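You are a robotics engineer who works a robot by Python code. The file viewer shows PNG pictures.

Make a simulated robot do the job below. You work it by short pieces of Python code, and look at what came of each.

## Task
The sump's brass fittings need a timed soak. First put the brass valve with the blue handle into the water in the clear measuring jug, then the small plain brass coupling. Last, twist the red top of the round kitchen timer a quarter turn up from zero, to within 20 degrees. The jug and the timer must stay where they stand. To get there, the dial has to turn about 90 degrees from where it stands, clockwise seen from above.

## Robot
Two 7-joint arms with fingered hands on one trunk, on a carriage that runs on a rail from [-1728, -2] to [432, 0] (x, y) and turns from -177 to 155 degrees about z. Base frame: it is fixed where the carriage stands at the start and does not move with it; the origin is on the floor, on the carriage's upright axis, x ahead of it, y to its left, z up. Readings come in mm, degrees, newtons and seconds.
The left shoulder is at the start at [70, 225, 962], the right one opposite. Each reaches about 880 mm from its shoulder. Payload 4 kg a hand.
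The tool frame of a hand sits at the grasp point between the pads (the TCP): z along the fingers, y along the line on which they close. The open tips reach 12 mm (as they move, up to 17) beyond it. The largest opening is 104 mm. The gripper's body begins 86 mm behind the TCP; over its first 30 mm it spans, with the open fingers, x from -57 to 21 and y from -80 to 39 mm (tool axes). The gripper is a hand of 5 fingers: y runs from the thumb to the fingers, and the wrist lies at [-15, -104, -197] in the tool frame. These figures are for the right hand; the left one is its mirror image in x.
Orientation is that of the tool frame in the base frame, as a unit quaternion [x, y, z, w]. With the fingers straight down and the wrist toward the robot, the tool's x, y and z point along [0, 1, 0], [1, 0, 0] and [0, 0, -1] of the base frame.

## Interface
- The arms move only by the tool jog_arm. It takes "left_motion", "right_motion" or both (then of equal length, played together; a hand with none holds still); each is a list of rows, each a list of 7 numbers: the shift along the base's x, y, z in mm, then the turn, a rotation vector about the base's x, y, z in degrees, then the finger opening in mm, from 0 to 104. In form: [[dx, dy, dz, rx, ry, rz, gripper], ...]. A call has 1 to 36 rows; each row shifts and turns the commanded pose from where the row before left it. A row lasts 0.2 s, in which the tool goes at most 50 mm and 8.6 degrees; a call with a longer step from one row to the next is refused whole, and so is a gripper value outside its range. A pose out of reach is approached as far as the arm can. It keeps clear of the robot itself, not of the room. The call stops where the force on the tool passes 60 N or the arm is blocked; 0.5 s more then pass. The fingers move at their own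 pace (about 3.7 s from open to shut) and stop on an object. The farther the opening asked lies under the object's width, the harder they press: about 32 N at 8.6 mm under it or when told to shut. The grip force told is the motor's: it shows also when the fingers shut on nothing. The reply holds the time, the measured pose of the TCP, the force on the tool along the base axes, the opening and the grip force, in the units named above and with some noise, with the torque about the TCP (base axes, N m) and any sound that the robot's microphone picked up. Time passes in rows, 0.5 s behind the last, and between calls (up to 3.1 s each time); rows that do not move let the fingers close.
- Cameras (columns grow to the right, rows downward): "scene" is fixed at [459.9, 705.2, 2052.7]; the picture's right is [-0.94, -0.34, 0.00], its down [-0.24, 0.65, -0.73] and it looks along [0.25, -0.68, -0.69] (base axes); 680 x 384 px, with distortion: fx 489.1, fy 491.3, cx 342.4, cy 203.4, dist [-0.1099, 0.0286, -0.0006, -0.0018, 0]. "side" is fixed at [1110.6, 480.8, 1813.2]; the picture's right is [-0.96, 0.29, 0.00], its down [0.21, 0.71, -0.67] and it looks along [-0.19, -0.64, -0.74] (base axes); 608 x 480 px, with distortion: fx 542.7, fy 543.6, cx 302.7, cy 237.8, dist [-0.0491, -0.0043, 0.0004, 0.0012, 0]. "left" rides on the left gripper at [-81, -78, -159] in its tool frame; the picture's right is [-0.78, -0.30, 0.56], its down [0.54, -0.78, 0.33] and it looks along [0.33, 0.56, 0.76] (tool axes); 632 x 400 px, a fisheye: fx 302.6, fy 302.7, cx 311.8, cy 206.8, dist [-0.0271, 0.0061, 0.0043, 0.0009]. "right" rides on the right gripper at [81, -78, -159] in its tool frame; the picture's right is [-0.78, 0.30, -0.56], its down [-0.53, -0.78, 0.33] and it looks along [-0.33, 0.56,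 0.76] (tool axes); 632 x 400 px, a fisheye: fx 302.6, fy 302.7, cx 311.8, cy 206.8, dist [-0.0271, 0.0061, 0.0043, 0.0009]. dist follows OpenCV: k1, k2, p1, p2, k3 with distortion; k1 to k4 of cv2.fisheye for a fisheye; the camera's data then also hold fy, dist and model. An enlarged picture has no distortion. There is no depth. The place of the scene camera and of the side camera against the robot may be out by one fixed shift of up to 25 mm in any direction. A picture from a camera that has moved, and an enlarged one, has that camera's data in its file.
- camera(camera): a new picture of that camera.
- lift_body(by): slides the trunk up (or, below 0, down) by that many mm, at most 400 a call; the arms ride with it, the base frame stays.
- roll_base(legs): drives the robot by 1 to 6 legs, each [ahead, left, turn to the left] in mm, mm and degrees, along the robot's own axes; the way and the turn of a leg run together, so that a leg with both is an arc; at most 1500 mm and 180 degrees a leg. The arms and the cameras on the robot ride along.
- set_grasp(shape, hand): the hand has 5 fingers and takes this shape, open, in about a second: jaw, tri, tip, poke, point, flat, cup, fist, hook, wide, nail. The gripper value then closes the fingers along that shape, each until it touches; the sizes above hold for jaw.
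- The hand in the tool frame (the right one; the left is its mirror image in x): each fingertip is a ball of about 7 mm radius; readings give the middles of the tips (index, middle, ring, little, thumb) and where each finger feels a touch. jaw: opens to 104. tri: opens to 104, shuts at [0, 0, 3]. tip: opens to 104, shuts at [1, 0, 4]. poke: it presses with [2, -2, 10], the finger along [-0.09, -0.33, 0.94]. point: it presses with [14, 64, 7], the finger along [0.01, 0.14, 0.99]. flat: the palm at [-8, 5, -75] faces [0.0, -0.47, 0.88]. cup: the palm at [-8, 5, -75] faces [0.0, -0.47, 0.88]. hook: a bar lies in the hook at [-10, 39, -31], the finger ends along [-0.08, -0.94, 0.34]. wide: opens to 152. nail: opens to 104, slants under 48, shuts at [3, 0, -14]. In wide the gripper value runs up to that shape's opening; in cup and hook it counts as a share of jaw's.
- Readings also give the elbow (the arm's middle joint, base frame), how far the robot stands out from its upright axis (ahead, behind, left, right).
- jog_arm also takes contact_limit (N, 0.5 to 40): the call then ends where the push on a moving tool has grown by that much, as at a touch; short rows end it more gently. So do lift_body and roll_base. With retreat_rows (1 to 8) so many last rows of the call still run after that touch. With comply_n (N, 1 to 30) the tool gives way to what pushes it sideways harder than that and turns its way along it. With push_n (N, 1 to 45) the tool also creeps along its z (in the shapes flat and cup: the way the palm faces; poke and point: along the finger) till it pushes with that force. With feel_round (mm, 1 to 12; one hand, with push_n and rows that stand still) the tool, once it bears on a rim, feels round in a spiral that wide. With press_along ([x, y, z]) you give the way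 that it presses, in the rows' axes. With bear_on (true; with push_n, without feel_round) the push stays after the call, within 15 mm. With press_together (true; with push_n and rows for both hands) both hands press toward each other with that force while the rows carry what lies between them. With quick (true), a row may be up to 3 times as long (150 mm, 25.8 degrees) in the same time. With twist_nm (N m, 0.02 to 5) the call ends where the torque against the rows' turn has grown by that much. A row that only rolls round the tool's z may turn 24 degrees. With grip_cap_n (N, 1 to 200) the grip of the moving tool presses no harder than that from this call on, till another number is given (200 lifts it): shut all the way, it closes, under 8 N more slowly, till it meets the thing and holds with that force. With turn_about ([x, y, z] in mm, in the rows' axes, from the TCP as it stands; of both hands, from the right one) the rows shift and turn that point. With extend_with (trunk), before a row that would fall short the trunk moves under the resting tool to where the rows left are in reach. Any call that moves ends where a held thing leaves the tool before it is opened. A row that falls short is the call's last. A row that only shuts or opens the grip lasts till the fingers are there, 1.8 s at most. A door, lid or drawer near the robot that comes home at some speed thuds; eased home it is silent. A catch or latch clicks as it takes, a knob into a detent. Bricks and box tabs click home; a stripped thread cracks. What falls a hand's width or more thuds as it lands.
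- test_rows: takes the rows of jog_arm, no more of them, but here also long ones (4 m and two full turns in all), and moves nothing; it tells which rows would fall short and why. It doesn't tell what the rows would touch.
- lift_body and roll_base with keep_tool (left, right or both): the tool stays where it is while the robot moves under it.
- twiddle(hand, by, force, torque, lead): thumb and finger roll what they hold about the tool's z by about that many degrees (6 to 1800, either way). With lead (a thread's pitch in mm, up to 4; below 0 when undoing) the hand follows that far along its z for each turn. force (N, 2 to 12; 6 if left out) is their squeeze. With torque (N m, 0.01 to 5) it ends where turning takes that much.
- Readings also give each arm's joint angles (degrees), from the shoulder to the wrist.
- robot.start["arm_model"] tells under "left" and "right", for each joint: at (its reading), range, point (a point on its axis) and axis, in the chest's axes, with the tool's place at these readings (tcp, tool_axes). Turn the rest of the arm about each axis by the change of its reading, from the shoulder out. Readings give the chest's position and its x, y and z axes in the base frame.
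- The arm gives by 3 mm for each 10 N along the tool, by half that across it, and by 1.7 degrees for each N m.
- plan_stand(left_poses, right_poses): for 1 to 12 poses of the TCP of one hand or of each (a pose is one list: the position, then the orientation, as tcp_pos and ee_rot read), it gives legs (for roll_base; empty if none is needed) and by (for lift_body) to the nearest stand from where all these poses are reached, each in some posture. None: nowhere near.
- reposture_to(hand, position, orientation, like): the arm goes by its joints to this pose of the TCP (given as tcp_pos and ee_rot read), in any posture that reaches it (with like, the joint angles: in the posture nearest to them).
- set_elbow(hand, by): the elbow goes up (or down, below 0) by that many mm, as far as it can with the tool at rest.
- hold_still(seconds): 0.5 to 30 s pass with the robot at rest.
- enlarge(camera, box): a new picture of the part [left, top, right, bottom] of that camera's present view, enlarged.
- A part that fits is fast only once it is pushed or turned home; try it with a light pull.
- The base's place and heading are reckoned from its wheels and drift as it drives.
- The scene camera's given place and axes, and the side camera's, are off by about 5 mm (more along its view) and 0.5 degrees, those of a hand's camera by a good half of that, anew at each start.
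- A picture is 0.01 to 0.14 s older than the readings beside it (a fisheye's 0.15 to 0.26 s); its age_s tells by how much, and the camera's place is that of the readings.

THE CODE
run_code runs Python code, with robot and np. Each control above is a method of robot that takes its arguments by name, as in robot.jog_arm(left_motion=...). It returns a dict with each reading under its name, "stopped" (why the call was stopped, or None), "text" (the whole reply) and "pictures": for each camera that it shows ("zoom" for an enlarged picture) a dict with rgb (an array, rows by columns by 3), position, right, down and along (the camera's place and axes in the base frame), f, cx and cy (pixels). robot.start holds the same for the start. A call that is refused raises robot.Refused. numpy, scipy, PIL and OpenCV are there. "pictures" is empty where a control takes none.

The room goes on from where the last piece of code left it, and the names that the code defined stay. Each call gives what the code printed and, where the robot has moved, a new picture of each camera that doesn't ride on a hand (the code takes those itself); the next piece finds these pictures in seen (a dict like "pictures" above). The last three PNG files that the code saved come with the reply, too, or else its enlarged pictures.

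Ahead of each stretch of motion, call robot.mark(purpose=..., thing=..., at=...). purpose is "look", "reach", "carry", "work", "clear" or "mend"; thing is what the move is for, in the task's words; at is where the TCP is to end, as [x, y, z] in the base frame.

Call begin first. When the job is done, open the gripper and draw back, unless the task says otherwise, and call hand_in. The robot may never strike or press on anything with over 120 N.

Request:
begin()

```text
The code runs in /workdir/runs/start0.
clock: 0.0
left_tcp_pos: [569.3, 75.0, 1274.6]
left_ee_rot: [0.707, 0.708, 0.001, -0.001]
left_contact_force: [-0.1, -0.4, -0.8]
left_moment: [-0.02, 0.01, -0.05]
left_finger_gap: 103.4
left_grip_force: 0.0
left_shape: jaw
left_fingertips: [[-6.0, 57.1, 2.8], [10.9, 60.0, 3.3], [27.7, 59.8, 0.1], [42.4, 57.7, -18.7], [0.1, -59.4, 1.7]]
left_joint angles: [137.4, -6.2, -50.2, 15.2, 54.5, -109.5, 18.9]
left_elbow: [284.4, 172.0, 1216.8]
right_tcp_pos: [424.2, -307.3, 1257.1]
right_ee_rot: [0.707, 0.707, 0.0, -0.001]
right_contact_force: [-0.5, 0.6, -0.5]
right_moment: [0.03, 0.03, 0.03]
right_finger_gap: 103.5
right_grip_force: 0.0
right_shape: jaw
right_fingertips: [[6.1, 57.4, 2.5], [-10.9, 59.1, 4.0], [-28.4, 59.2, 0.4], [-42.7, 56.8, -19.5], [-0.2, -59.4, 1.9]]
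right_joint angles: [150.5, 44.2, -85.3, 70.9, -80.0, 115.2, -150.2]
right_elbow: [195.3, -445.5, 1188.1]
trunk travel left (down, up): [-457.0, 483.0]
robot x, y, heading: [-0.8, 1.8, 0.2]
stands out: [652.0, 1948.0, 286.0, 515.0]
chest position: [1.1, 0.9, 961.7]
chest axes: [[1.0, 0.0, 0.0], [0.0, 1.0, 0.0], [0.0, 0.0, 1.0]]
at 0 s; pictures: scene, side
```

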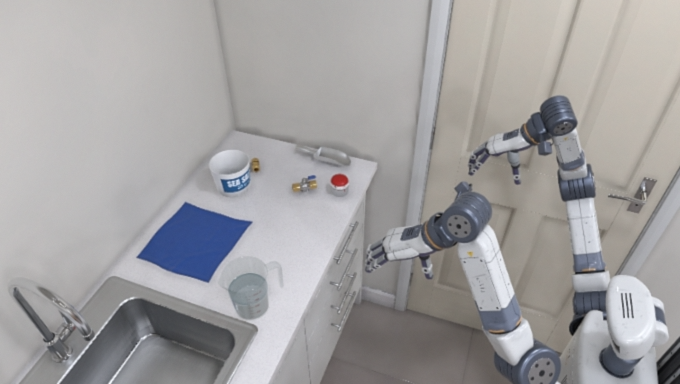

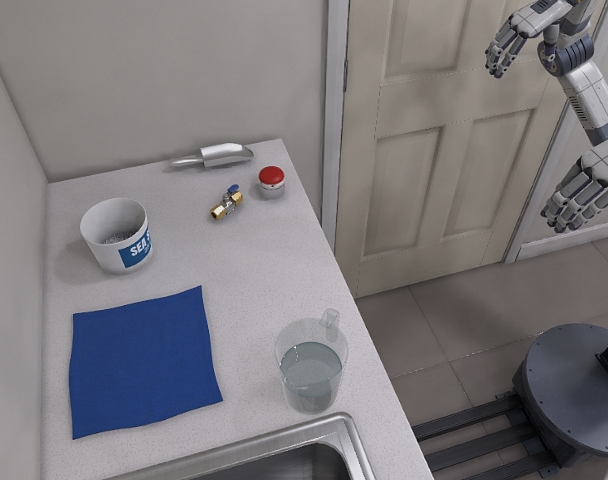

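```python
import numpy as np, cv2, json
from PIL import Image
print(robot.start.keys())
print(robot.start['arm_model'])
for k,v in robot.start['pictures'].items():
    print(k,{a:b for a,b in v.items() if a!='rgb'})
def save(p,name):
    Image.fromarray(np.asarray(p['rgb']).astype(np.uint8)).save(name)
Z={}
def zoom(cam,box,name):
    r=robot.enlarge(camera=cam,box=box)
    p=r['pictures']['zoom']; Z[name]=p; save(p,name+'.png')
    print(name,p['rgb'].shape,{a:b for a,b in p.items() if a!='rgb'})
    return p
zoom('scene',[195,125,375,215],'s1')
zoom('side',[160,125,310,235],'d1')
zoom('scene',[205,245,305,325],'s2')
```

```text
dict_keys(['stopped', 'text', 'clock', 'left_tcp_pos', 'left_ee_rot', 'left_contact_force', 'left_moment', 'left_finger_gap', 'left_grip_force', 'left_shape', 'left_fingertips', 'left_joint angles', 'left_elbow', 'right_tcp_pos', 'right_ee_rot', 'right_contact_force', 'right_moment', 'right_finger_gap', 'right_grip_force', 'right_shape', 'right_fingertips', 'right_joint angles', 'right_elbow', 'trunk travel left (down, up)', 'robot x, y, heading', 'stands out', 'chest position', 'chest axes', 'pictures', 'arm_model'])
{'left': {'at': [137.37, -6.16, -50.18, 15.2, 54.55, -109.53, 18.86], 'range': [[-66.0, 170.0], [-23.0, 147.0], [-147.0, 147.0], [2.0, 144.0], [-164.0, 164.0], [-115.0, 115.0], [-172.0, 172.0]], 'point': [[70.0, 155.0, 0.0], [70.0, 225.0, 0.0], [138.7, 214.0, 74.6], [288.4, 173.2, 256.2], [354.4, 156.3, 335.1], [465.7, 90.2, 510.0], [498.8, 90.2, 466.1]], 'axis': [[0.0, -1.0, 0.0], [-0.7358, 0.0, 0.6772], [-0.6733, 0.1073, -0.7316], [0.5186, -0.6366, -0.5707], [-0.5115, 0.3038, -0.8038], [-0.2572, -0.9467, -0.1941], [-0.6017, -0.0003, 0.7987]], 'slides': [False, False, False, False, False, False, False], 'tcp': [570.2, 75.2, 312.8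], 'tool_axes': [[-0.001, 1.0, -0.0004], [1.0, 0.001, -0.0002], [-0.0002, -0.0004, -1.0]]}, 'right': {'at': [150.49, 44.16, -85.34, 70.93, -80.04, 115.16, -150.24], 'range': [[-66.0, 170.0], [-23.0, 147.0], [-147.0, 147.0], [2.0, 144.0], [-164.0, 164.0], [-115.0, 115.0], [-172.0, 172.0]], 'point': [[70.0, -155.0, 0.0], [70.0, -225.0, 0.0], [106.0, -296.1, 63.7], [195.5, -447.6, 225.2], [238.5, -419.5, 316.0], [319.5, -322.0, 492.9], [352.5, -322.0, 449.0]], 'axis': [[0.0, -1.0, 0.0], [0.8703, 0.0, -0.4925], [0.3533, -0.6967, 0.6243], [-0.8953, -0.0583, 0.4417], [0.3719, 0.4481, 0.813], [-0.3964, 0.8686, -0.2974], [0.6016, 0.0011, -0.7988]], 'slides': [False, False, False, False, False, False, False], 'tcp': [423.8, -306.8, 295.6], 'tool_axes': [[0.0001, 1.0, 0.0014], [1.0, -0.0001, -0.0003], [-0.0003, 0.0014, -1.0]]}}
scene {'position': array([ 459.9,  705.2, 2052.7]), 'right': array([-0.939 , -0.3439,  0.    ]), 'down': array([-0.2366,  0.646 , -0.7258]), 'along': array([ 0.2496, -0.6815, -0.688 ]), 'f': 489.1, 'cx': 342.4, 'cy': 203.4, 'fy': 491.3, 'dist': array([-0.1099,  0.0286, -0.0006, -0.0018,  0.    ]), 'model': 'radial', 'age_s': 0.064}
right {'position': array([ 345.4, -226.8, 1419.4]), 'right': array([ 0.2956, -0.7778,  0.5547]), 'down': array([-0.7772, -0.5334, -0.3338]), 'along': array([ 0.5555, -0.3324, -0.7622]), 'f': 302.6, 'cx': 311.8, 'cy': 206.8, 'fy': 302.7, 'dist': array([-0.0271,  0.0061,  0.0043,  0.0009]), 'model': 'fisheye', 'age_s': 0.17}
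left {'position': array([ 492.2,   -5. , 1435.9]), 'right': array([-0.2952, -0.7767, -0.5564]), 'down': array([-0.7776,  0.5337, -0.3324]), 'along': array([ 0.5551,  0.3345, -0.7615]), 'f': 302.6, 'cx': 311.8, 'cy': 206.8, 'fy': 302.7, 'dist': array([-0.0271,  0.0061,  0.0043,  0.0009]), 'model': 'fisheye', 'age_s': 0.216}
side {'position': array([1110.6,  480.8, 1813.2]), 'right': array([-0.9572,  0.2895,  0.    ]), 'down': array([ 0.2146,  0.7096, -0.6711]), 'along': array([-0.1943, -0.6424, -0.7414]), 'f': 542.7, 'cx': 302.7, 'cy': 237.8, 'fy': 543.6, 'dist': array([-0.0491, -0.0043,  0.0004,  0.0012,  0.    ]), 'model': 'radial', 'age_s': 0.095}
s1 (385, 680, 3) {'position': array([ 459.9,  705.2, 2052.7]), 'right': array([-0.939 , -0.3439,  0.    ]), 'down': array([-0.2366,  0.646 , -0.7258]), 'along': array([ 0.2496, -0.6815, -0.688 ]), 'f': 1830.3, 'cx': 557.3, 'cy': 318.2, 'age_s': 0.064}
d1 (480, 608, 3) {'position': array([1110.6,  480.8, 1813.2]), 'right': array([-0.9572,  0.2895,  0.    ]), 'down': array([ 0.2146,  0.7096, -0.6711]), 'along': array([-0.1943, -0.6424, -0.7414]), 'f': 2185.1, 'cx': 578.4, 'cy': 473.9, 'age_s': 0.095}
s2 (385, 680, 3) {'position': array([ 459.9,  705.2, 2052.7]), 'right': array([-0.939 , -0.3439,  0.    ]), 'down': array([-0.2366,  0.646 , -0.7258]), 'along': array([ 0.2496, -0.6815, -0.688 ]), 'f': 2311.5, 'cx': 757.5, 'cy': -196.0, 'age_s': 0.064}
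at 0 s; pictures: s1.png, d1.png, s2.png
```

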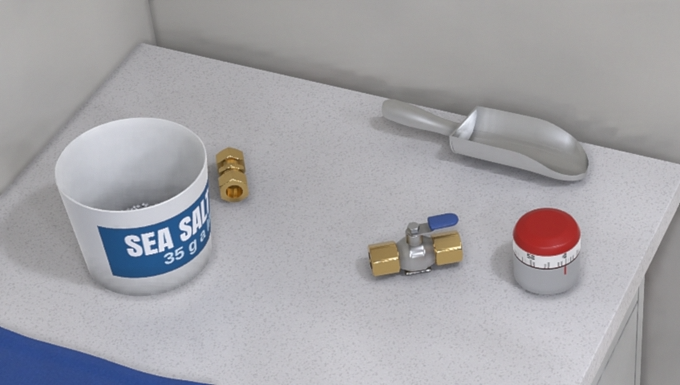

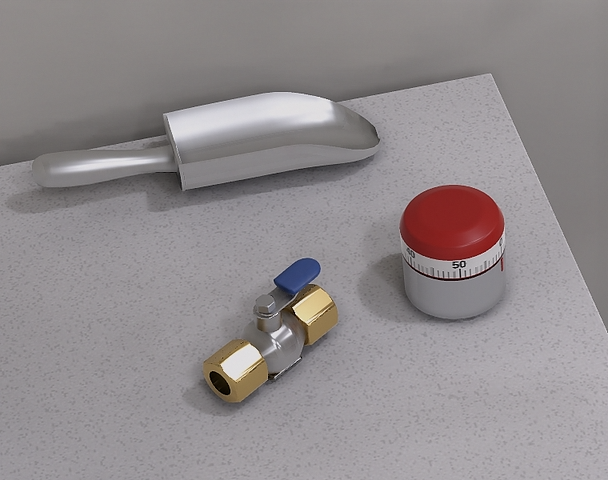

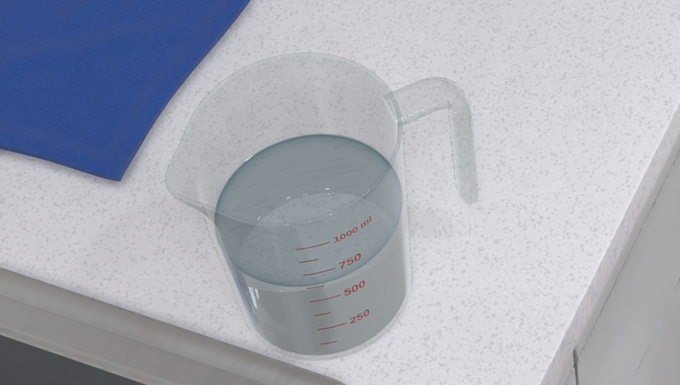

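```python
zoom('side',[255,295,385,425],'d2')
zoom('side',[60,170,190,290],'d3')
for c in ['left','right']:
    save(robot.start['pictures'][c],c+'.png')
im=np.vstack([robot.start['pictures'][c]['rgb'] for c in ['left','right']])
Image.fromarray(im.astype(np.uint8)).save('hands.png')
save(Z['d2'],'d2.png');save(Z['d3'],'d3.png')
```

```text
d2 (480, 608, 3) {'position': array([1110.6,  480.8, 1813.2]), 'right': array([-0.9572,  0.2895,  0.    ]), 'down': array([ 0.2146,  0.7096, -0.6711]), 'along': array([-0.1943, -0.6424, -0.7414]), 'f': 1988.6, 'cx': 240.5, 'cy': -209.4, 'age_s': 0.095}
d3 (480, 608, 3) {'position': array([1110.6,  480.8, 1813.2]), 'right': array([-0.9572,  0.2895,  0.    ]), 'down': array([ 0.2146,  0.7096, -0.6711]), 'along': array([-0.1943, -0.6424, -0.7414]), 'f': 2148.6, 'cx': 1014.5, 'cy': 271.3, 'age_s': 0.095}
at 0 s; pictures: hands.png, d2.png, d3.png
```

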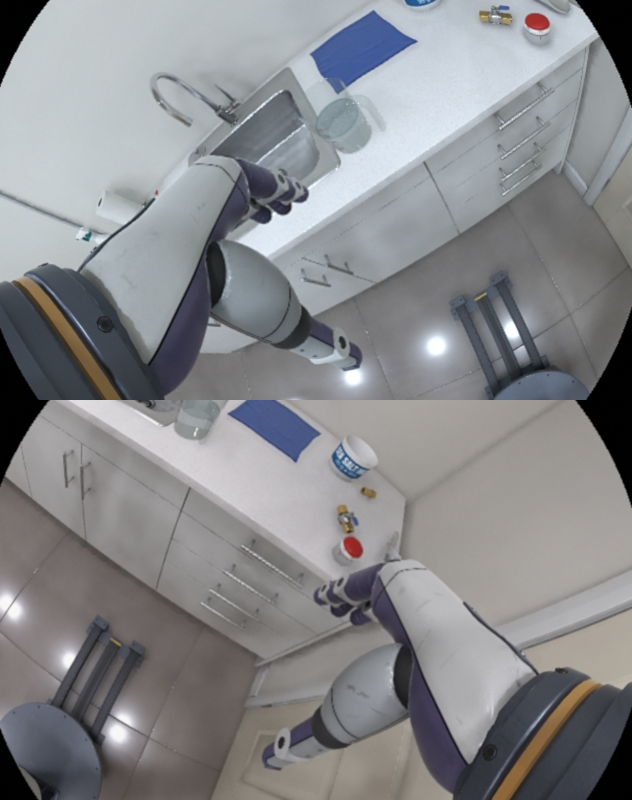

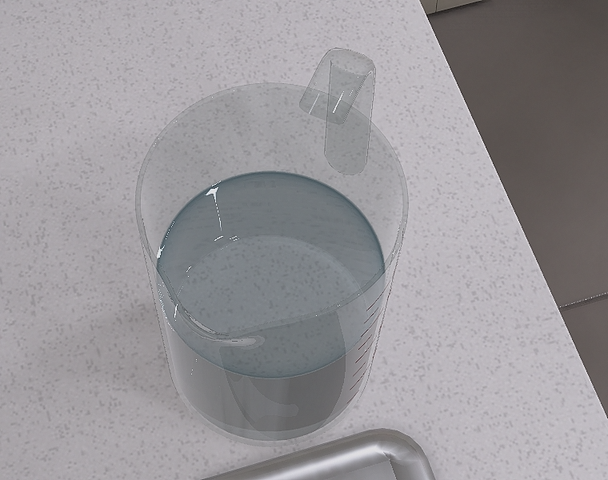

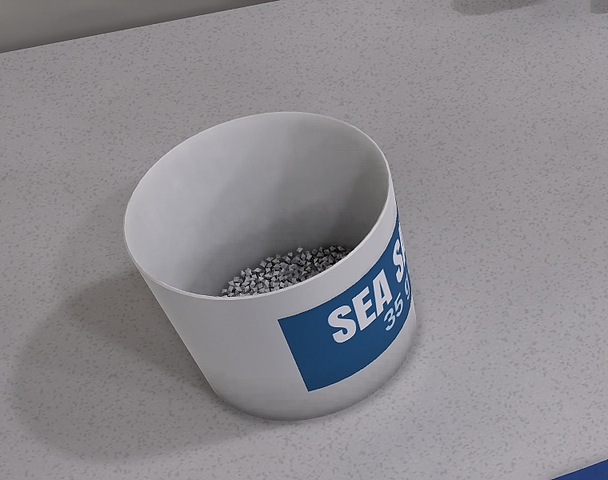

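```python
zoom('right',[310,25,420,180],'r1')
zoom('left',[460,0,610,70],'l1')
zoom('left',[295,65,400,170],'l2')
```

```text
r1 (632, 632, 3) {'position': array([ 345.4, -226.8, 1419.4]), 'right': array([ 0.2956, -0.7778,  0.5547]), 'down': array([-0.7772, -0.5334, -0.3338]), 'along': array([ 0.5555, -0.3324, -0.7622]), 'f': 979.7, 'cx': 105.1, 'cy': 718.9, 'age_s': 0.17}
l1 (632, 632, 3) {'position': array([ 492.2,   -5. , 1435.9]), 'right': array([-0.2952, -0.7767, -0.5564]), 'down': array([-0.7776,  0.5337, -0.3324]), 'along': array([ 0.5551,  0.3345, -0.7615]), 'f': 394.1, 'cx': -213.4, 'cy': 845.1, 'age_s': 0.216}
l2 (632, 632, 3) {'position': array([ 492.2,   -5. , 1435.9]), 'right': array([-0.2952, -0.7767, -0.5564]), 'down': array([-0.7776,  0.5337, -0.3324]), 'along': array([ 0.5551,  0.3345, -0.7615]), 'f': 1559.7, 'cx': 106.8, 'cy': 822.7, 'age_s': 0.216}
at 0 s; pictures: r1.png, l1.png, l2.png
```

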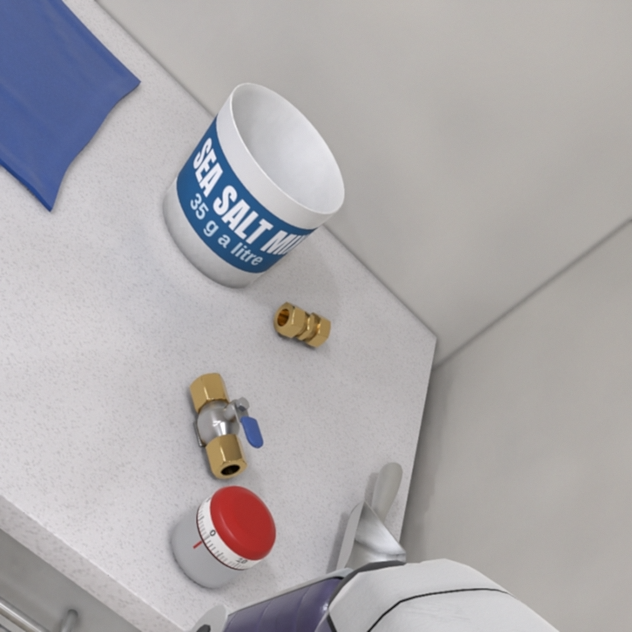

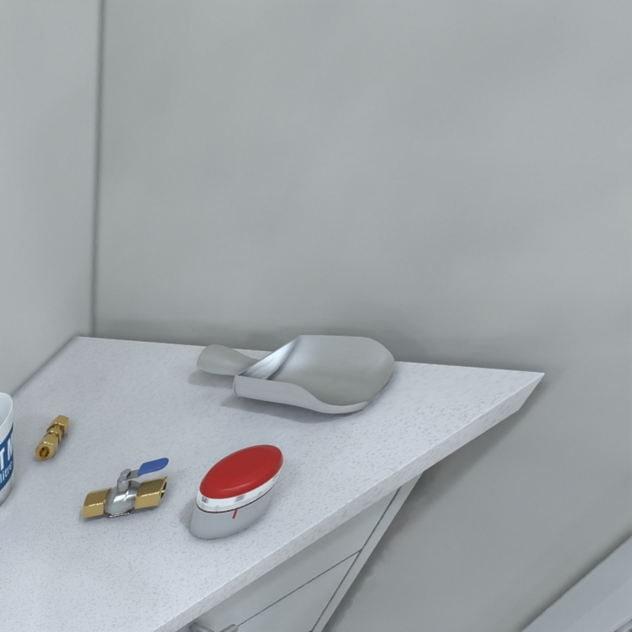

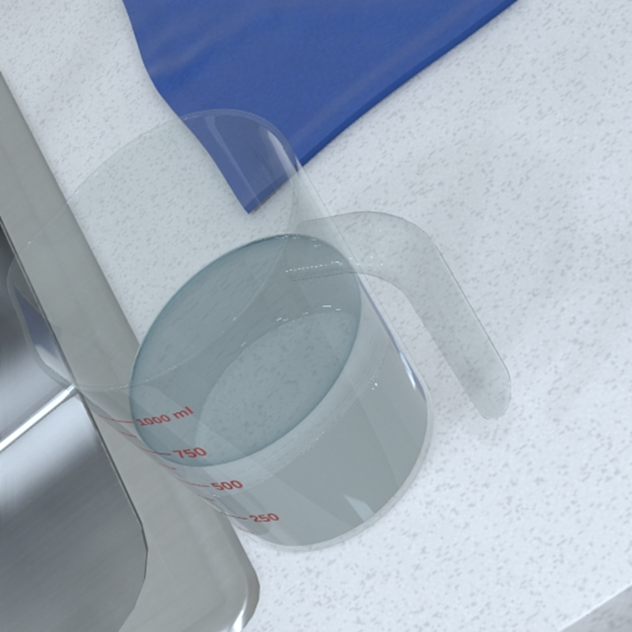

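```python
from scipy.spatial.transform import Rotation as Rot
from scipy.optimize import least_squares
def ray(p,uv):
    u,v=uv
    if 'dist' in p and p.get('model')=='fisheye':
        K=np.array([[p['f'],0,p['cx']],[0,p['fy'],p['cy']],[0,0,1]])
        x,y=cv2.fisheye.undistortPoints(np.array([[[u,v]]],float),K,np.array(p['dist'],float)).ravel()
    elif 'dist' in p:
        K=np.array([[p['f'],0,p['cx']],[0,p['fy'],p['cy']],[0,0,1]])
        x,y=cv2.undistortPoints(np.array([[[u,v]]],float),K,np.array(p['dist'],float)).ravel()
    else:
        x,y=(u-p['cx'])/p['f'],(v-p['cy'])/p['f']
    d=x*np.array(p['right'])+y*np.array(p['down'])+np.array(p['along'])
    return np.array(p['position'],float),d/np.linalg.norm(d)
def proj(p,X):
    X=np.atleast_2d(X)-np.array(p['position'])
    c=np.stack([X@p['right'],X@p['down'],X@p['along']],1)
    if 'dist' in p:
        K=np.array([[p['f'],0,p['cx']],[0,p['fy'],p['cy']],[0,0,1]])
        if p.get('model')=='fisheye':
            return cv2.fisheye.projectPoints(c[:,None,:],np.zeros(3),np.zeros(3),K,np.array(p['dist'],float))[0].reshape(-1,2)
        return cv2.projectPoints(c,np.zeros(3),np.zeros(3),K,np.array(p['dist'],float))[0].reshape(-1,2)
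    return np.stack([p['cx']+p['f']*c[:,0]/c[:,2],p['cy']+p['f']*c[:,1]/c[:,2]],1)
def tri(obs):
    A=np.zeros((3,3));b=np.zeros(3);R=[]
    for n,uv in obs:
        o,d=ray(Z[n],uv);M=np.eye(3)-np.outer(d,d);A+=M;b+=M@o;R.append((o,M))
    X=np.linalg.solve(A,b)
    return X.round(1),[round(float(np.linalg.norm(M@(X-o))),1) for o,M in R]
def onz(n,uv,z):
    o,d=ray(Z[n] if isinstance(n,str) else n,uv);return (o+d*(z-o[2])/d[2]).round(1)
for c in ['scene','side','left','right']: Z[c]=robot.start['pictures'][c]
F={
'farR':[('d1',(491,74)),('l1',(544,373)),('scene',(378,163))],
'farL':[('s1',(143,43)),('r1',(437,338)),('l1',(77,336)),('side',(48,183))],
'vnut':[('s1',(413,227)),('d1',(265,302)),('r1',(243,403)),('l1',(125,472))],
'mark':[('s1',(565.5,274)),('d1',(502,271)),('r1',(194,547)),('l1',(233.5,518))],
'cloth':[('s2',(120,181)),('l2',(249,213)),('side',(223,401))],
'cloth2':[('r1',(51,211)),('side',(201.5,285.5)),('scene',(253,222)),('left',(417,41))],
'cloth3':[('r1',(141,82)),('side',(73,313.5)),('scene',(186,202)),('left',(373,11))],
'chole':[('s1',(234,192)),('r1',(283,318)),('l1',(43.5,452))],
'ttop':[('s1',(547,226)),('d1',(453,212)),('r1',(246,521)),('l1',(243,468))],
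}
for k,o in F.items():
    print(k,tri(o))
    h=[x for x in o if x[0][0] in 'lr'];f=[x for x in o if x[0][0] in 'sd']
    if len(h)>1: print('   hand',tri(h))
    if len(f)>1: print('   fixed',tri(f))
```

```text
farR (array([ 825.3, -662.9,  914.5]), [3.2, 3.4, 6.2])
   fixed (array([ 824.1, -672.5,  908.2]), [4.1, 4.1])
farL (array([1433.1, -662.9,  915.4]), [5.6, 4.7, 6.7, 4.2])
   hand (array([1477.3, -685.7,  892.7]), [1.4, 1.4])
   fixed (array([1429.5, -657.6,  920.9]), [4.7, 4.7])
vnut (array([1020.3, -437.9,  962.2]), [3.9, 3.3, 3.7, 5.2])
   hand (array([1041.7, -448.5,  946.1]), [0.2, 0.2])
   fixed (array([1019.2, -437.4,  963.1]), [3.4, 3.4])
mark (array([ 877.7, -452.4,  935.9]), [4.3, 3.8, 3.3, 4.7])
   hand (array([ 892.4, -462.1,  921.1]), [0.9, 0.9])
   fixed (array([ 876.7, -451.9,  936.9]), [3.9, 3.9])
cloth (array([1119.8,   34.5,  922.1]), [3.9, 2.1, 2.6])
   fixed (array([1121.6,   30.5,  916.9]), [2.8, 2.8])
cloth2 (array([1115.3, -232.8,  916.4]), [5.4, 2.5, 4.2, 7.3])
   hand (array([1152. , -238.2,  889.8]), [0.9, 0.9])
   fixed (array([1114.4, -233.9,  916.2]), [3.2, 3.2])
cloth3 (array([1374.1, -234.5,  918.1]), [6.3, 1.2, 5.5, 9.7])
   hand (array([1438.9, -240.9,  882.8]), [1.0, 1.0])
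   fixed (array([1374.5, -237.9,  917.2]), [3.3, 3.3])
chole (array([1223.2, -465.2,  925.1]), [4.2, 3.7, 6.9])
   hand (array([1256.3, -477.7,  903.8]), [0.0, 0.0])
ttop (array([ 901.2, -471.6,  969.5]), [5.0, 2.4, 3.1, 5.0])
   hand (array([ 915.9, -481.1,  954.6]), [0.1, 0.1])
   fixed (array([ 900.5, -468.8,  974.1]), [3.4, 3.4])
at 0 s; pictures: none, as the robot has not moved
```

```python
zoom('right',[328,78,384,134],'r2')
zoom('right',[328,128,372,172],'r3')
zoom('scene',[235,140,355,208],'s3')
```

```text
r2 (632, 632, 3) {'position': array([ 345.4, -226.8, 1419.4]), 'right': array([ 0.2956, -0.7778,  0.5547]), 'down': array([-0.7772, -0.5334, -0.3338]), 'along': array([ 0.5555, -0.3324, -0.7622]), 'f': 2357.6, 'cx': -57.1, 'cy': 1154.8, 'age_s': 0.17}
r3 (632, 632, 3) {'position': array([ 345.4, -226.8, 1419.4]), 'right': array([ 0.2956, -0.7778,  0.5547]), 'down': array([-0.7772, -0.5334, -0.3338]), 'along': array([ 0.5555, -0.3324, -0.7622]), 'f': 2357.6, 'cx': 8.3, 'cy': 771.4, 'age_s': 0.17}
s3 (385, 680, 3) {'position': array([ 459.9,  705.2, 2052.7]), 'right': array([-0.939 , -0.3439,  0.    ]), 'down': array([-0.2366,  0.646 , -0.7258]), 'along': array([ 0.2496, -0.6815, -0.688 ]), 'f': 2755.1, 'cx': 608.5, 'cy': 358.3, 'age_s': 0.064}
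at 0 s; pictures: r2.png, r3.png, s3.png
```

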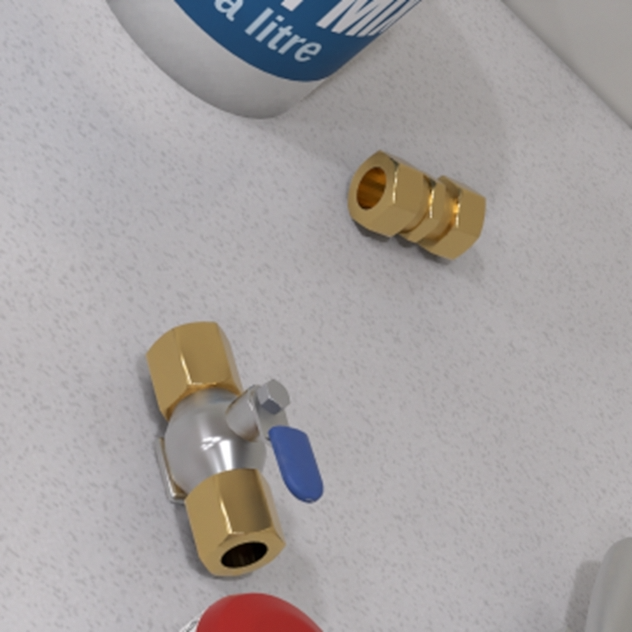

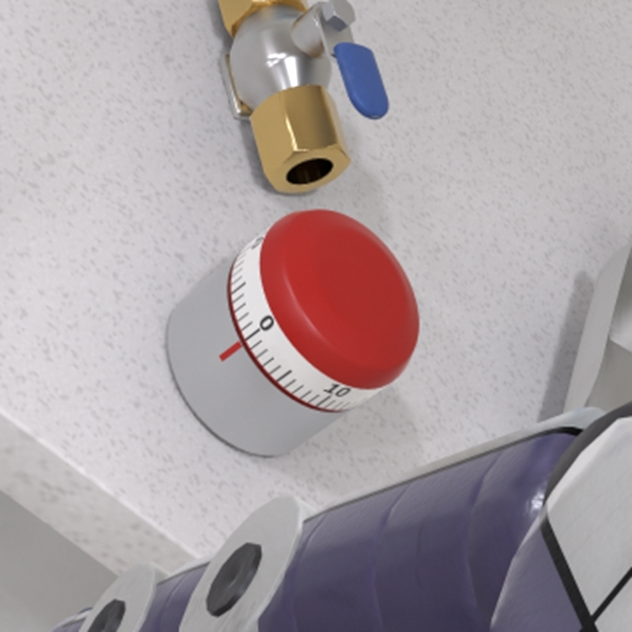

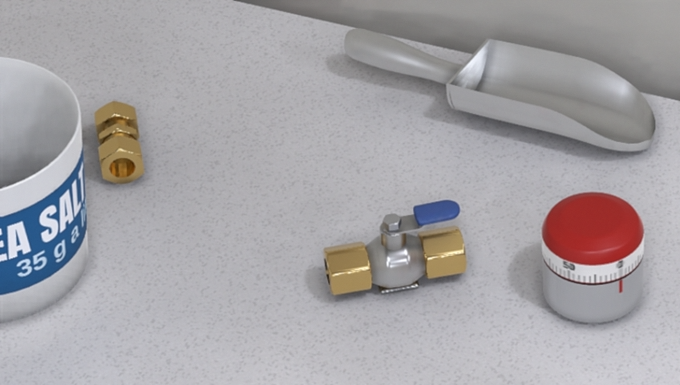

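```python
zoom('scene',[350,205,465,290],'s4')
zoom('scene',[450,120,565,195],'s5')
zoom('side',[470,0,608,110],'d4')
```

```text
s4 (385, 680, 3) {'position': array([ 459.9,  705.2, 2052.7]), 'right': array([-0.939 , -0.3439,  0.    ]), 'down': array([-0.2366,  0.646 , -0.7258]), 'along': array([ 0.2496, -0.6815, -0.688 ]), 'f': 2199.1, 'cx': 43.9, 'cy': -7.4, 'age_s': 0.064}
s5 (385, 680, 3) {'position': array([ 459.9,  705.2, 2052.7]), 'right': array([-0.939 , -0.3439,  0.    ]), 'down': array([-0.2366,  0.646 , -0.7258]), 'along': array([ 0.2496, -0.6815, -0.688 ]), 'f': 2450.4, 'cx': -505.2, 'cy': 427.0, 'age_s': 0.064}
d4 (480, 608, 3) {'position': array([1110.6,  480.8, 1813.2]), 'right': array([-0.9572,  0.2895,  0.    ]), 'down': array([ 0.2146,  0.7096, -0.6711]), 'along': array([-0.1943, -0.6424, -0.7414]), 'f': 2255.7, 'cx': -697.1, 'cy': 1014.0, 'age_s': 0.095}
at 0 s; pictures: s4.png, s5.png, d4.png
```

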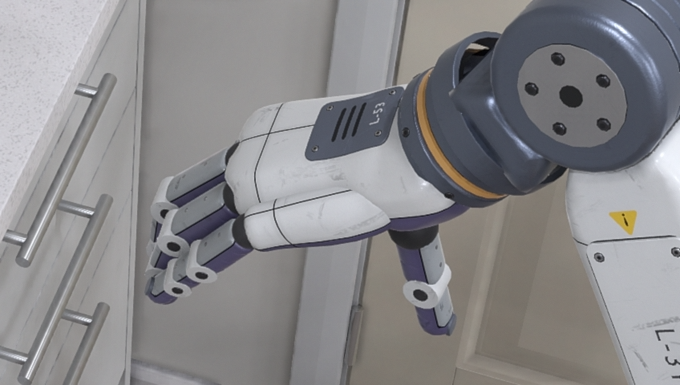

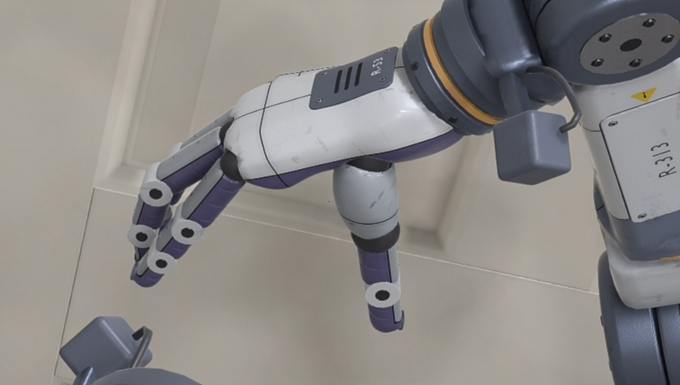

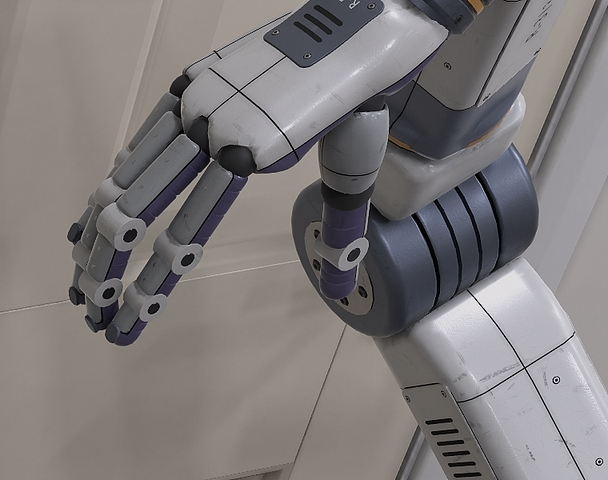

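```python
S=robot.start
def tipsW(r,h):
    R=Rot.from_quat(r[h+'_ee_rot']);return np.array(r[h+'_tcp_pos'])+R.apply(np.array(r[h+'_fingertips']))
TL,TR=tipsW(S,'left'),tipsW(S,'right')
print(proj(Z['s4'],TL).round(),proj(Z['s5'],TR).round(),proj(Z['d4'],TR).round())
known=[('s4',(435,321),TL[4]),('s5',(386,319),TR[4]),('s5',(147,274),TR[0]),('d4',(123,332),TR[0]),('d4',(337,287),TR[4])]
F['vnut']=[('s3',(392,219)),('d1',(265,301.5)),('r2',(276,394)),('l1',(125,472))]
F['chole']=[('s3',(122,168)),('r2',(371,188)),('l1',(43.5,452))]
F['mark']=[('s3',(620.5,292)),('d1',(502,271)),('r3',(221,357)),('l1',(233.5,518))]
F['vtip']=[('s3',(458,208)),('d1',(315,262)),('r2',(312,499)),('l1',(168,461))]
F.pop('ttop',None)
camof=lambda n:{'s':'scene','d':'side','l':'left','r':'right'}[n[0]] if n not in('scene','side','left','right') else n
cams=['scene','side','left','right']
def adj(p,dp,dr):
    q=dict(p);R=Rot.from_rotvec(np.radians(dr))
    q['position']=np.array(p['position'])+dp
    for k in['right','down','along']:q[k]=R.apply(p[k])
    return q
names=list(F)
def camp(x,n):
    i=cams.index(camof(n));return adj(Z[n],x[3+6*i:6+6*i]+(x[:3] if i<2 else 0),x[6+6*i:9+6*i])
def res(x):
    r=list(x[:3]/15)
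    for i in range(4):
        r+=list(x[3+6*i:6+6*i]/(4 if i<2 else 2));r+=list(x[6+6*i:9+6*i]/(.35 if i<2 else .2))
    for j,k in enumerate(names):
        X=x[28+3*j:31+3*j]
        for n,uv in F[k]:
            r+=list((proj(camp(x,n),X)[0]-uv)/(0.8 if n in cams or n=='l1' else 2))
        if k in('farR','farL'): r.append((X[2]-x[27])/1)
        if k.startswith('cloth'): r.append((X[2]-x[27]-2)/2)
    for n,uv,X in known: r+=list((proj(camp(x,n),X)[0]-uv)/4)
    return np.array(r)
x0=np.concatenate([np.zeros(27),[910]]+[tri(F[k])[0] for k in names])
sol=least_squares(res,x0);x=sol.x
print(sol.cost,x[:3].round(1),x[3:27].reshape(4,6).round(2),x[27])
cov=np.linalg.inv(sol.jac.T@sol.jac);sd=np.sqrt(np.diag(cov))
for j,k in enumerate(names):print(k,x[28+3*j:31+3*j].round(1),sd[28+3*j:31+3*j].round(1))
XB=x.copy()
```

```text
[[179. 246.]
 [162. 271.]
 [151. 294.]
 [147. 293.]
 [425. 323.]] [[138. 277.]
 [140. 258.]
 [147. 233.]
 [163. 187.]
 [377. 320.]] [[119. 330.]
 [ 96. 315.]
 [ 78. 289.]
 [ 78. 234.]
 [332. 283.]]
9.221029452502338 [4.9 4.5 4. ] [[ 0.86 -0.61  1.31  0.17  0.21  0.05]
 [-0.5   0.93 -1.03 -0.14  0.    0.11]
 [ 1.01 -1.17 -1.69 -0.19  0.06 -0.11]
 [ 0.33  1.02  0.47  0.17 -0.07  0.13]] 910.764339475928
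farR [ 829.1 -668.4  910.3] [2.7 4.6 3.9]
farL [1440.8 -665.4  910.9] [6.6 5.1 4. ]
vnut [1024.6 -438.9  959.9] [3.5 3.  3.3]
mark [ 881.2 -452.9  933.9] [2.7 2.9 3.3]
cloth [1127.    32.8  913.1] [4.2 2.2 3.7]
cloth2 [1120.5 -232.9  912.7] [4.2 2.6 3.8]
cloth3 [1381.9 -235.3  913.6] [6.1 3.1 4.1]
chole [1226.4 -463.9  923.1] [5.1 3.6 4. ]
vtip [ 990.7 -463.5  961.1] [3.3 3.1 3.2]
at 0 s; pictures: none, as the robot has not moved
```

```python
C={n:camp(XB,n) for n in Z}
def tri2(obs):
    A=np.zeros((3,3));b=np.zeros(3);R=[]
    for n,uv in obs:
        o,d=ray(C[n],uv);M=np.eye(3)-np.outer(d,d);A+=M;b+=M@o;R.append((o,M))
    X=np.linalg.solve(A,b)
    return X.round(1),[round(float(np.linalg.norm(M@(X-o))),1) for o,M in R]
def circ(obs,x0,z=None):
    def f(q):
        zz=q[2] if z is None else z
        out=[]
        for n,pts in obs:
            for uv in pts:
                o,d=ray(C[n],uv);P=o+d*(zz-o[2])/d[2];out.append(np.hypot(*(P[:2]-q[:2]))-q[3])
        return out
    s=least_squares(f,x0);return s.x.round(1),np.round(s.fun,1)
print('jug rim',circ([('s2',[(305,53),(250,65),(350,62),(390,95),(401,130),(380,180),(210,95),(330,214)]),('d2',[(270,82),(200,98),(150,145),(136,195),(408,205),(390,150),(385,270),(350,302)]),('l2',[(225,109),(280,132),(298,190),(150,133),(90,180),(270,270)])],[980,50,1050,60]))
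print('water',circ([('s2',[(320,134),(250,157),(215,220),(290,287),(380,250),(402,195),(375,150)]),('d2',[(270,171),(200,194),(157,265),(385,260),(350,200),(270,378)]),('l2',[(295,234),(200,275),(130,400),(190,467),(300,415),(362,305)])],[980,50,1000,55]))
print('jug bottom',circ([('s2',[(320,359),(380,340),(270,345),(405,305)]),('d2',[(265,445),(210,430),(330,423)]),('l2',[(290,552),(380,510),(425,440)])],[980,50,911,55],z=911))
print('tub rim',circ([('s1',[(145,118),(56,175),(110,211),(207,155),(190,190),(90,131)]),('d3',[(290,112),(124,222),(220,298),(392,185),(340,262),(190,140)]),('r1',[(248,83),(344,195),(320,213),(229,110),(300,115),(270,183)])],[1280,-370,1020,60]))
print('tub bot',circ([('s1',[(145,295),(100,282),(195,275)]),('d3',[(290,420),(230,403),(380,385)]),('r1',[(232,287),(190,262),(165,220)])],[1280,-370,1020,60],z=911))
print('timer seam',circ([('s3',[(593,284),(560,276),(630,272),(545,262)]),('d1',[(453,280),(420,273),(485,271),(404,258)]),('r3',[(231,300),(245,345),(275,385),(320,409)])],[905,-470,940,30]))
print('timer red edge',circ([('s3',[(593,261),(560,253),(630,250),(544,236),(643,235)]),('d1',[(453,259),(420,252),(485,249),(401,232),(503,230)]),('r3',[(260,265),(275,320),(310,367),(360,389)])],[905,-470,950,30]))
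print('timer bot',circ([('s3',[(593,322),(560,313),(630,309)]),('d1',[(455,319),(420,308),(490,308)]),('r3',[(168,345),(200,418),(262,455)])],[905,-470,911,30]))
print('valve holes',onz(C['d1'],(219,384),926),onz(C['r2'],(244,555),926))
print('valve corner',tri2([('s3',(383,292)),('d1',(272,380)),('r2',(157,440))]),tri2([('s3',(418,287)),('d1',(302,360)),('r2',(172,500))]))
```

```text
jug rim (array([ 972.7,   57.1, 1055.2,   58.9]), array([-0.3, -0.3, -1.3, -1.5, -0. ,  0.5, -1.6,  0.2,  1.7,  2. ,  1.3,
        0.2,  0.7, -0.5,  0.3,  0.4,  0.7,  0.2, -0.1, -0.4, -0.5, -1.3]))
water (array([971.8,  57.6, 990.9,  52.4]), array([-0.1,  0.3, -0. ,  1. , -0.3, -0.2, -0.4,  0.9,  0.4,  0.6,  0.2,
        0.5, -0.3,  0.4, -2.3,  0.2,  1.1, -2.7,  0.7]))
jug bottom (array([971.8,  58.5, 972.8,  47.1]), array([-0.4,  2. , -0.8,  1.4, -0.6,  1.6, -1.9,  1.6, -2.3, -0.5]))
tub rim (array([1266.5, -368.1, 1018.5,   67.2]), array([ 0.8, -0.1, -1.7, -0.2,  0.7,  0. , -0. ,  0.7, -0.4, -0.2, -1.3,
       -1. ,  1.7,  1.1, -1.4,  1.6, -1.5,  1.1]))
tub bot (array([1266.3, -368. ,  941.4,   57.5]), array([-0.1, -1.2, -2.3,  1.2,  0.1, -0.6,  0.1,  1.9,  1. ]))
timer seam (array([ 906.6, -472.3,  943.3,   30.1]), array([-0.1,  0.2, -0.6,  0.7, -0.1, -0.4,  0. , -0.3, -0.1,  0.1,  0.5,
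        0. ]))
timer red edge (array([ 906. , -473.1,  959.4,   30.2]), array([-2.3, -0.9, -2.3,  0.8, -0.5,  0.4, -0.3, -0.2, -0. ,  1. ,  1.7,
        1.3,  1.5, -0.3]))
timer bot (array([ 905.9, -472.2,  910.6,   28.7]), array([-0.6,  0.3, -1.3,  0.2, -0.6,  0.3,  0.9,  0.1,  0.6]))
valve holes [1059.5 -415.4  926. ] [ 991.1 -464.   926. ]
valve corner (array([1027.9, -424.2,  911.7]), [0.8, 0.6, 0.5]) (array([1008.7, -437.3,  910.7]), [0.7, 0.8, 0.4])
at 0 s; pictures: none, as the robot has not moved
```

```python
RR=Rot.from_quat(S['right_ee_rot']);PR=np.array(S['right_tcp_pos'])
J={'iMCP':((232,165),(237,160)),'iPIP':((187,232),(188,259)),'iDIP':((161,263),(154,309)),'itip':((147,274),(123,332)),'mMCP':((229,135),(201,131)),'mPIP':((155,193),(131,236)),'mDIP':((141,236),(109,294)),'tIP':((382,295),(353,255)),'tMCP':((376,238),(347,195)),'tCMC':((364,165),(358,107)),'ttip':((386,319),(337,287))}
for k,(a,b) in J.items():
    X,e=tri2([('s5',a),('d4',b)]);print(k,RR.inv().apply(X-PR).round(1),e)
# left hand little finger seen from outside (x_tool ~ +50)
RL=Rot.from_quat(S['left_ee_rot']);PL=np.array(S['left_tcp_pos'])
for k,uv,xt in [('lMCP',(243,232),46),('lPIP',(201,275),53),('lDIP',(177,291),51),('rPIP',(173,246),38),('rMCP',(232,200),29)]:
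    o,d=ray(C['s4'],uv);o=RL.inv().apply(o-PL);d=RL.inv().apply(d);print(k,(o+d*(xt-o[0])/d[0]).round(1))
print(onz(C['r2'],(371,188),923),onz(C['s3'],(122,168),923),onz(C['r2'],(466,226),923),onz(C['s3'],(116,118),923))
zoom('right',[356,80,382,106],'r4')
zoom('scene',[236,152,276,178],'s6')
zoom('side',[200,175,256,229],'d5')
```

```text
iMCP [ 13.1  30.7 -80.5] [1.1, 1.1]
iPIP [ 16.8  43.3 -38. ] [0.7, 0.7]
iDIP [ 14.7  51.9 -13.9] [0.5, 0.5]
itip [ 5.3 57.4  2.3] [0.5, 0.5]
mMCP [ -8.9  35.6 -83. ] [2.1, 2.1]
mPIP [ -1.5  62.9 -43.1] [0.4, 0.4]
mDIP [ -2.8  64.8 -14. ] [0.4, 0.4]
tIP [  9.5 -53.6 -20.3] [0.8, 0.8]
tMCP [  3.7 -43.3 -48.6] [0.7, 0.7]
tCMC [  9.3 -27.5 -93.9] [1.6, 1.6]
ttip [ -0.  -60.    1.8] [0.4, 0.4]
lMCP [ 46.   22.  -75.8]
lPIP [ 53.   36.7 -49.4]
lDIP [ 51.   47.2 -31.7]
rPIP [ 38.   53.7 -44.6]
rMCP [ 29.   31.7 -74. ]
[1226.3 -463.9  923. ] [1226.3 -464.1  923. ] [1255. -511.  923.] [1253.8 -508.5  923. ]
r4 (632, 632, 3) {'position': array([ 345.4, -226.8, 1419.4]), 'right': array([ 0.2956, -0.7778,  0.5547]), 'down': array([-0.7772, -0.5334, -0.3338]), 'along': array([ 0.5555, -0.3324, -0.7622]), 'f': 2357.6, 'cx': -163.4, 'cy': 1267.0, 'age_s': 0.17}
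s6 (385, 680, 3) {'position': array([ 459.9,  705.2, 2052.7]), 'right': array([-0.939 , -0.3439,  0.    ]), 'down': array([-0.2366,  0.646 , -0.7258]), 'along': array([ 0.2496, -0.6815, -0.688 ]), 'f': 6934.6, 'cx': 1569.7, 'cy': 736.4, 'age_s': 0.064}
d5 (480, 608, 3) {'position': array([1110.6,  480.8, 1813.2]), 'right': array([-0.9572,  0.2895,  0.    ]), 'down': array([ 0.2146,  0.7096, -0.6711]), 'along': array([-0.1943, -0.6424, -0.7414]), 'f': 4813.8, 'cx': 968.5, 'cy': 557.6, 'age_s': 0.095}
at 0 s; pictures: r4.png, s6.png, d5.png
```

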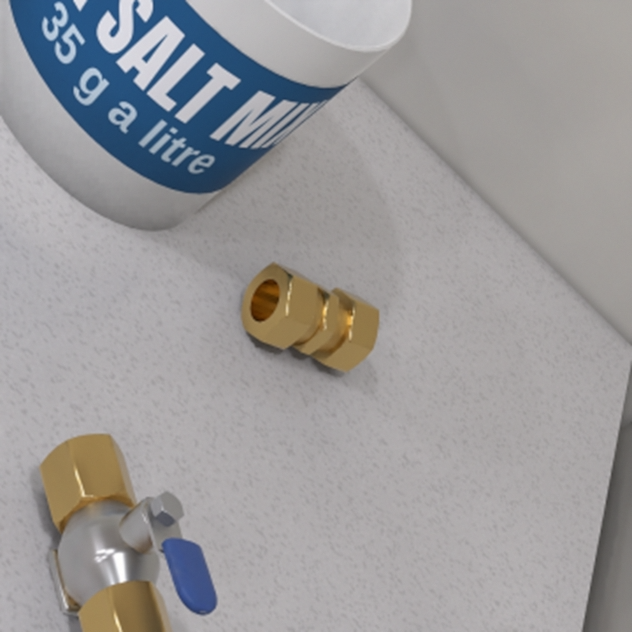

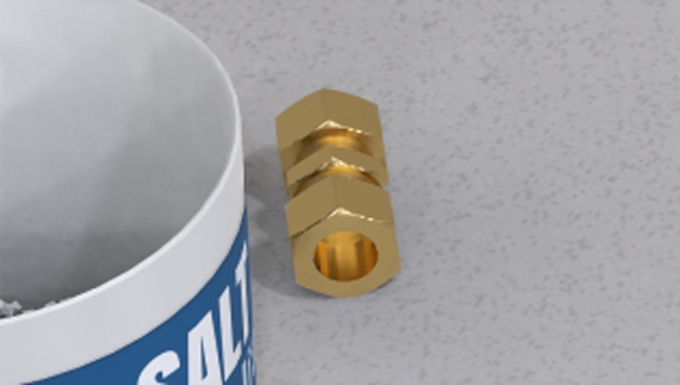

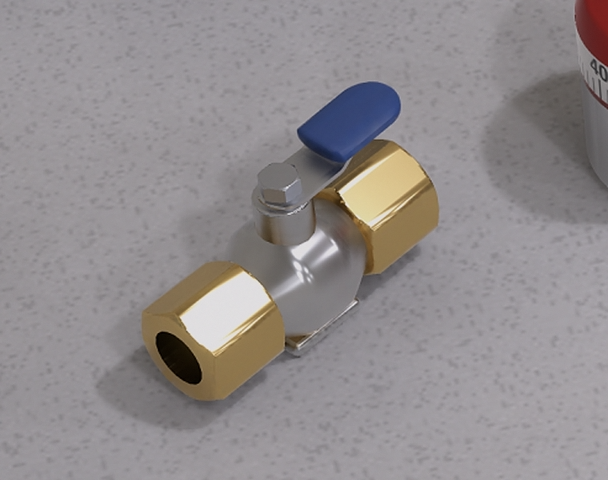

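```python
C={n:camp(XB,n) for n in Z}
print(tri2([('s6',(337,209)),('r4',(291,278))]),tri2([('s6',(323,89)),('r4',(378,309))]),tri2([('s6',(346,256)),('r4',(264.5,300))]))
print([onz(C['s6'],uv,930) for uv in [(288,238),(395,224),(276,118),(378,105)]])
print('valve',tri2([('d5',(280,178)),('r2',(276,394))]))
for z in(926,928,930): print(onz(C['d5'],(179,358),z),onz(C['r2'],(244,555),z))
def Rt(yaw,pitch=0,roll=0):
    # fingers down; yaw = heading of tool y; pitch>0 tips fingers forward (toward tool y); roll about closing line
    R0=Rot.from_matrix(np.array([[0,1,0],[1,0,0],[0,0,-1]]).T)
    return Rot.from_euler('z',yaw,degrees=True)*Rot.from_euler('y',-pitch,degrees=True)*Rot.from_euler('x',roll,degrees=True)*R0
def pose(p,R):return list(map(float,p))+list(map(float,R.as_quat()))
cands={'valve':pose([1025,-440,928],Rt(-54.6)),'valve_up':pose([1025,-440,1100],Rt(-54.6)),'coup':pose([1240,-487,925],Rt(31)),'coup_up':pose([1230,-487,1060],Rt(31)),'jug':pose([972,57,1020],Rt(30)),'jug_up':pose([972,57,1100],Rt(30)),'t0':pose([906,-472,955],Rt(30)),'t1':pose([906,-472,955],Rt(-60))}
for k,v in cands.items():
    r=robot.plan_stand(right_poses=[v]);print(k,r['text'])
print(robot.plan_stand(right_poses=list(cands.values()))['text'])
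```

```text
(array([1227.2, -465.1,  937.3]), [0.5, 0.5]) (array([1252.4, -506.1,  939. ]), [0.2, 0.2]) (array([1225.8, -463.8,  923.5]), [0.3, 0.3])
[array([1238.9, -458.7,  930. ]), array([1215.9, -473.2,  930. ]), array([1264.7, -501.1,  930. ]), array([1242.4, -515.1,  930. ])]
valve (array([1024. , -438.6,  959.9]), [0.0, 0.0])
[1058.9 -415.7  926. ] [ 991.1 -464.   926. ]
[1059.  -413.7  928. ] [ 988.5 -463.   928. ]
[1059.1 -411.7  930. ] [ 985.9 -462.   930. ]
valve legs: [[432.5, 0.5, 0.0]]
by: 0.0
valve_up legs: [[432.5, 0.5, 0.0]]
by: 100.0
coup legs: None
by: None
coup_up legs: None
by: None
jug legs: [[374.0, 0.4, 0.0]]
by: 100.0
jug_up legs: [[374.0, 0.4, 0.0]]
by: 200.0
t0 legs: [[374.0, 0.4, 0.0]]
by: 0.0
t1 legs: [[299.0, 0.3, 0.0]]
by: 100.0
legs: None
by: None
at 0 s; pictures: scene, side
```

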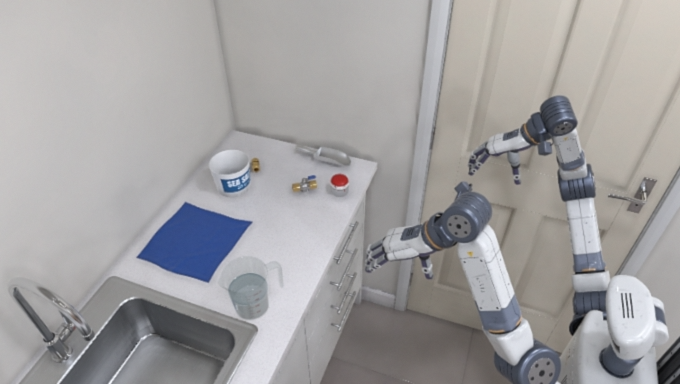

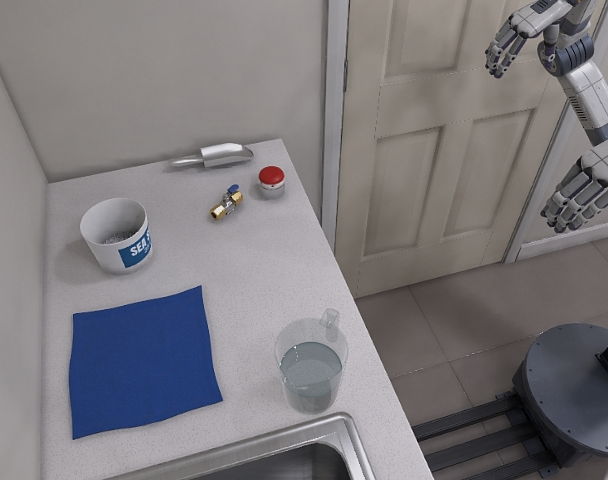

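```python
AM=S['arm_model']
def fk(q,h='right'):
    m=AM[h];R=np.eye(3);t=np.zeros(3);pts=[]
    for i in range(7):
        p=np.array(m['point'][i]);a=np.array(m['axis'][i]);a=a/np.linalg.norm(a)
        pts.append(R@p+t)
        Ri=Rot.from_rotvec(a*np.radians(q[i]-m['at'][i])).as_matrix()
        t=R@(p-Ri@p)+t;R=R@Ri
    return R@np.array(m['tcp'])+t,R@np.array(m['tool_axes']).T,np.array(pts)
RG=np.array(AM['right']['range'])
def toChest(p,R,st):
    Rz=Rot.from_euler('z',-st[1],degrees=True)
    return Rz.apply(np.array(p,float)-[st[0],0,st[2]]),(Rz*R)
def toW(P,st): return Rot.from_euler('z',st[1],degrees=True).apply(P)+[st[0],0,st[2]]
def ik(p,R,st,q0,w=0.02):
    pc,Rc=toChest(p,R,st);q0=np.clip(np.array(q0,float),RG[:,0]+.1,RG[:,1]-.1)
    def f(q):
        P,M,_=fk(q)
        return np.concatenate([P-pc,3*np.degrees((Rot.from_matrix(M)*Rc.inv()).as_rotvec()),w*(q-q0)])
    s=least_squares(f,q0,bounds=(RG[:,0],RG[:,1]))
    pts=toW(fk(s.x)[2],st)
    return s.x.round(0),round(float(np.linalg.norm(s.fun[:6])),1),pts[3].round(),pts[5].round()
qn=[30,45,-20,80,0,-40,0]
for st in[(432,35,1162),(432,35,1232)]:
    print(st)
    for nm,p,R in [('valve',[1024,-439,928],Rt(-55)),('valveup',[1024,-439,1100],Rt(-55)),('jug',[972,57,1020],Rt(30)),('jugup',[972,57,1100],Rt(30)),('c31',[1240,-486,925],Rt(31)),('c31p15',[1240,-486,925],Rt(31,15)),('c31p15r',[1240,-486,925],Rt(31,15,-8)),('c20p15',[1240,-486,925],Rt(20,15)),('c-59',[1240,-486,925],Rt(-59)),('t0',[906,-472,955],Rt(15)),('t1',[906,-472,955],Rt(-75))]:
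        print(nm,*ik(p,R,st,qn))
print(robot.plan_stand(right_poses=[pose([1240,-486,925],Rt(-59))])['text'])
print(robot.plan_stand(right_poses=[pose([1240,-486,925],Rt(31,15,-8))])['text'])
print(robot.plan_stand(right_poses=[pose([1240,-486,925],Rt(-59,15))])['text'])
```

```text
(432, 35, 1162)
valve [  16.   27.   66.  113.  -17. -107.   10.] 0.0 [ 788. -234.  881.] [ 952. -362. 1125.]
valveup [ -60.   66.   97.  108.   48. -115.   61.] 0.1 [ 717. -465. 1105.] [ 952. -362. 1297.]
jug [  41.   43.  -16.  132.   45. -115.   44.] 0.0 [ 897. -230.  985.] [ 889.   -8. 1217.]
jugup [  64.   52.  -28.  127.   62. -115.   53.] 0.0 [ 935. -240. 1081.] [ 889.   -8. 1297.]
c31 [ 68.  71.  16.   7.  40. -74. -72.] 10.4 [ 890. -349. 1141.] [1145. -542. 1121.]
c31p15 [ 54.  73.  32.   7.  54. -73. -81.] 2.2 [ 874. -366. 1123.] [1115. -574. 1089.]
c31p15r [ 24.  63.  53.  37.  56. -75. -71.] 0.0 [ 852. -361. 1040.] [1103. -553. 1089.]
c20p15 [ 23.  63.  53.  38.  54. -73. -58.] 0.0 [ 851. -360. 1037.] [1102. -552. 1088.]
c-59 [ 32.  60.  22.  50.   4. -83.  44.] 0.0 [ 874. -330. 1034.] [1173. -404. 1122.]
t0 [ 50. 147. -98. 109. 160. -26. -64.] 0.4 [ 561. -431. 1337.] [ 810. -514. 1152.]
t1 [ -50.   39.   80.  126.   31. -115.   72.] 0.1 [ 592. -441.  997.] [ 864. -375. 1152.]
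(432, 35, 1232)
valve [  7.  21.  66. 110. -11. -97.  18.] 0.0 [ 736. -234.  925.] [ 952. -362. 1125.]
valveup [ -34.   58.   75.  112.   33. -115.   55.] 0.1 [ 717. -439. 1093.] [ 952. -362. 1297.]
jug [  25.   35.   -9.  132.   31. -110.   34.] 0.0 [ 840. -225.  986.] [ 889.   -8. 1217.]
jugup [  44.   45.  -17.  131.   48. -115.   46.] 0.0 [ 904. -232. 1068.] [ 889.   -8. 1297.]
c31 [ 53.  68.  24.   7.  47. -68. -76.] 15.3 [ 887. -346. 1175.] [1140. -536. 1122.]
c31p15 [ 40.  69.  40.   7.  60. -67. -86.] 9.3 [ 870. -361. 1158.] [1108. -566. 1090.]
c31p15r [ 22.  62.  51.  28.  61. -67. -79.] 0.0 [ 850. -357. 1101.] [1103. -553. 1089.]
c20p15 [ 21.  61.  51.  29.  59. -66. -67.] 0.0 [ 848. -357. 1098.] [1102. -552. 1088.]
c-59 [ 27.  58.  21.  46.   6. -74.  48.] 0.0 [ 864. -327. 1084.] [1173. -404. 1122.]
t0 [  84.  147. -105.  107.  110.  -37.  -33.] 0.1 [ 510. -466. 1257.] [ 809. -513. 1152.]
t1 [  14.   15.   81.  124.  -27. -104.   10.] 0.0 [ 746. -189.  919.] [ 864. -375. 1152.]
legs: [[432.5, 0.5, 0.0], [0.0, 0.0, 30.0]]
by: 100.0
legs: None
by: None
legs: [[432.5, 0.5, 0.0], [0.0, 0.0, 30.0]]
by: 100.0
at 0 s; pictures: scene, side
```

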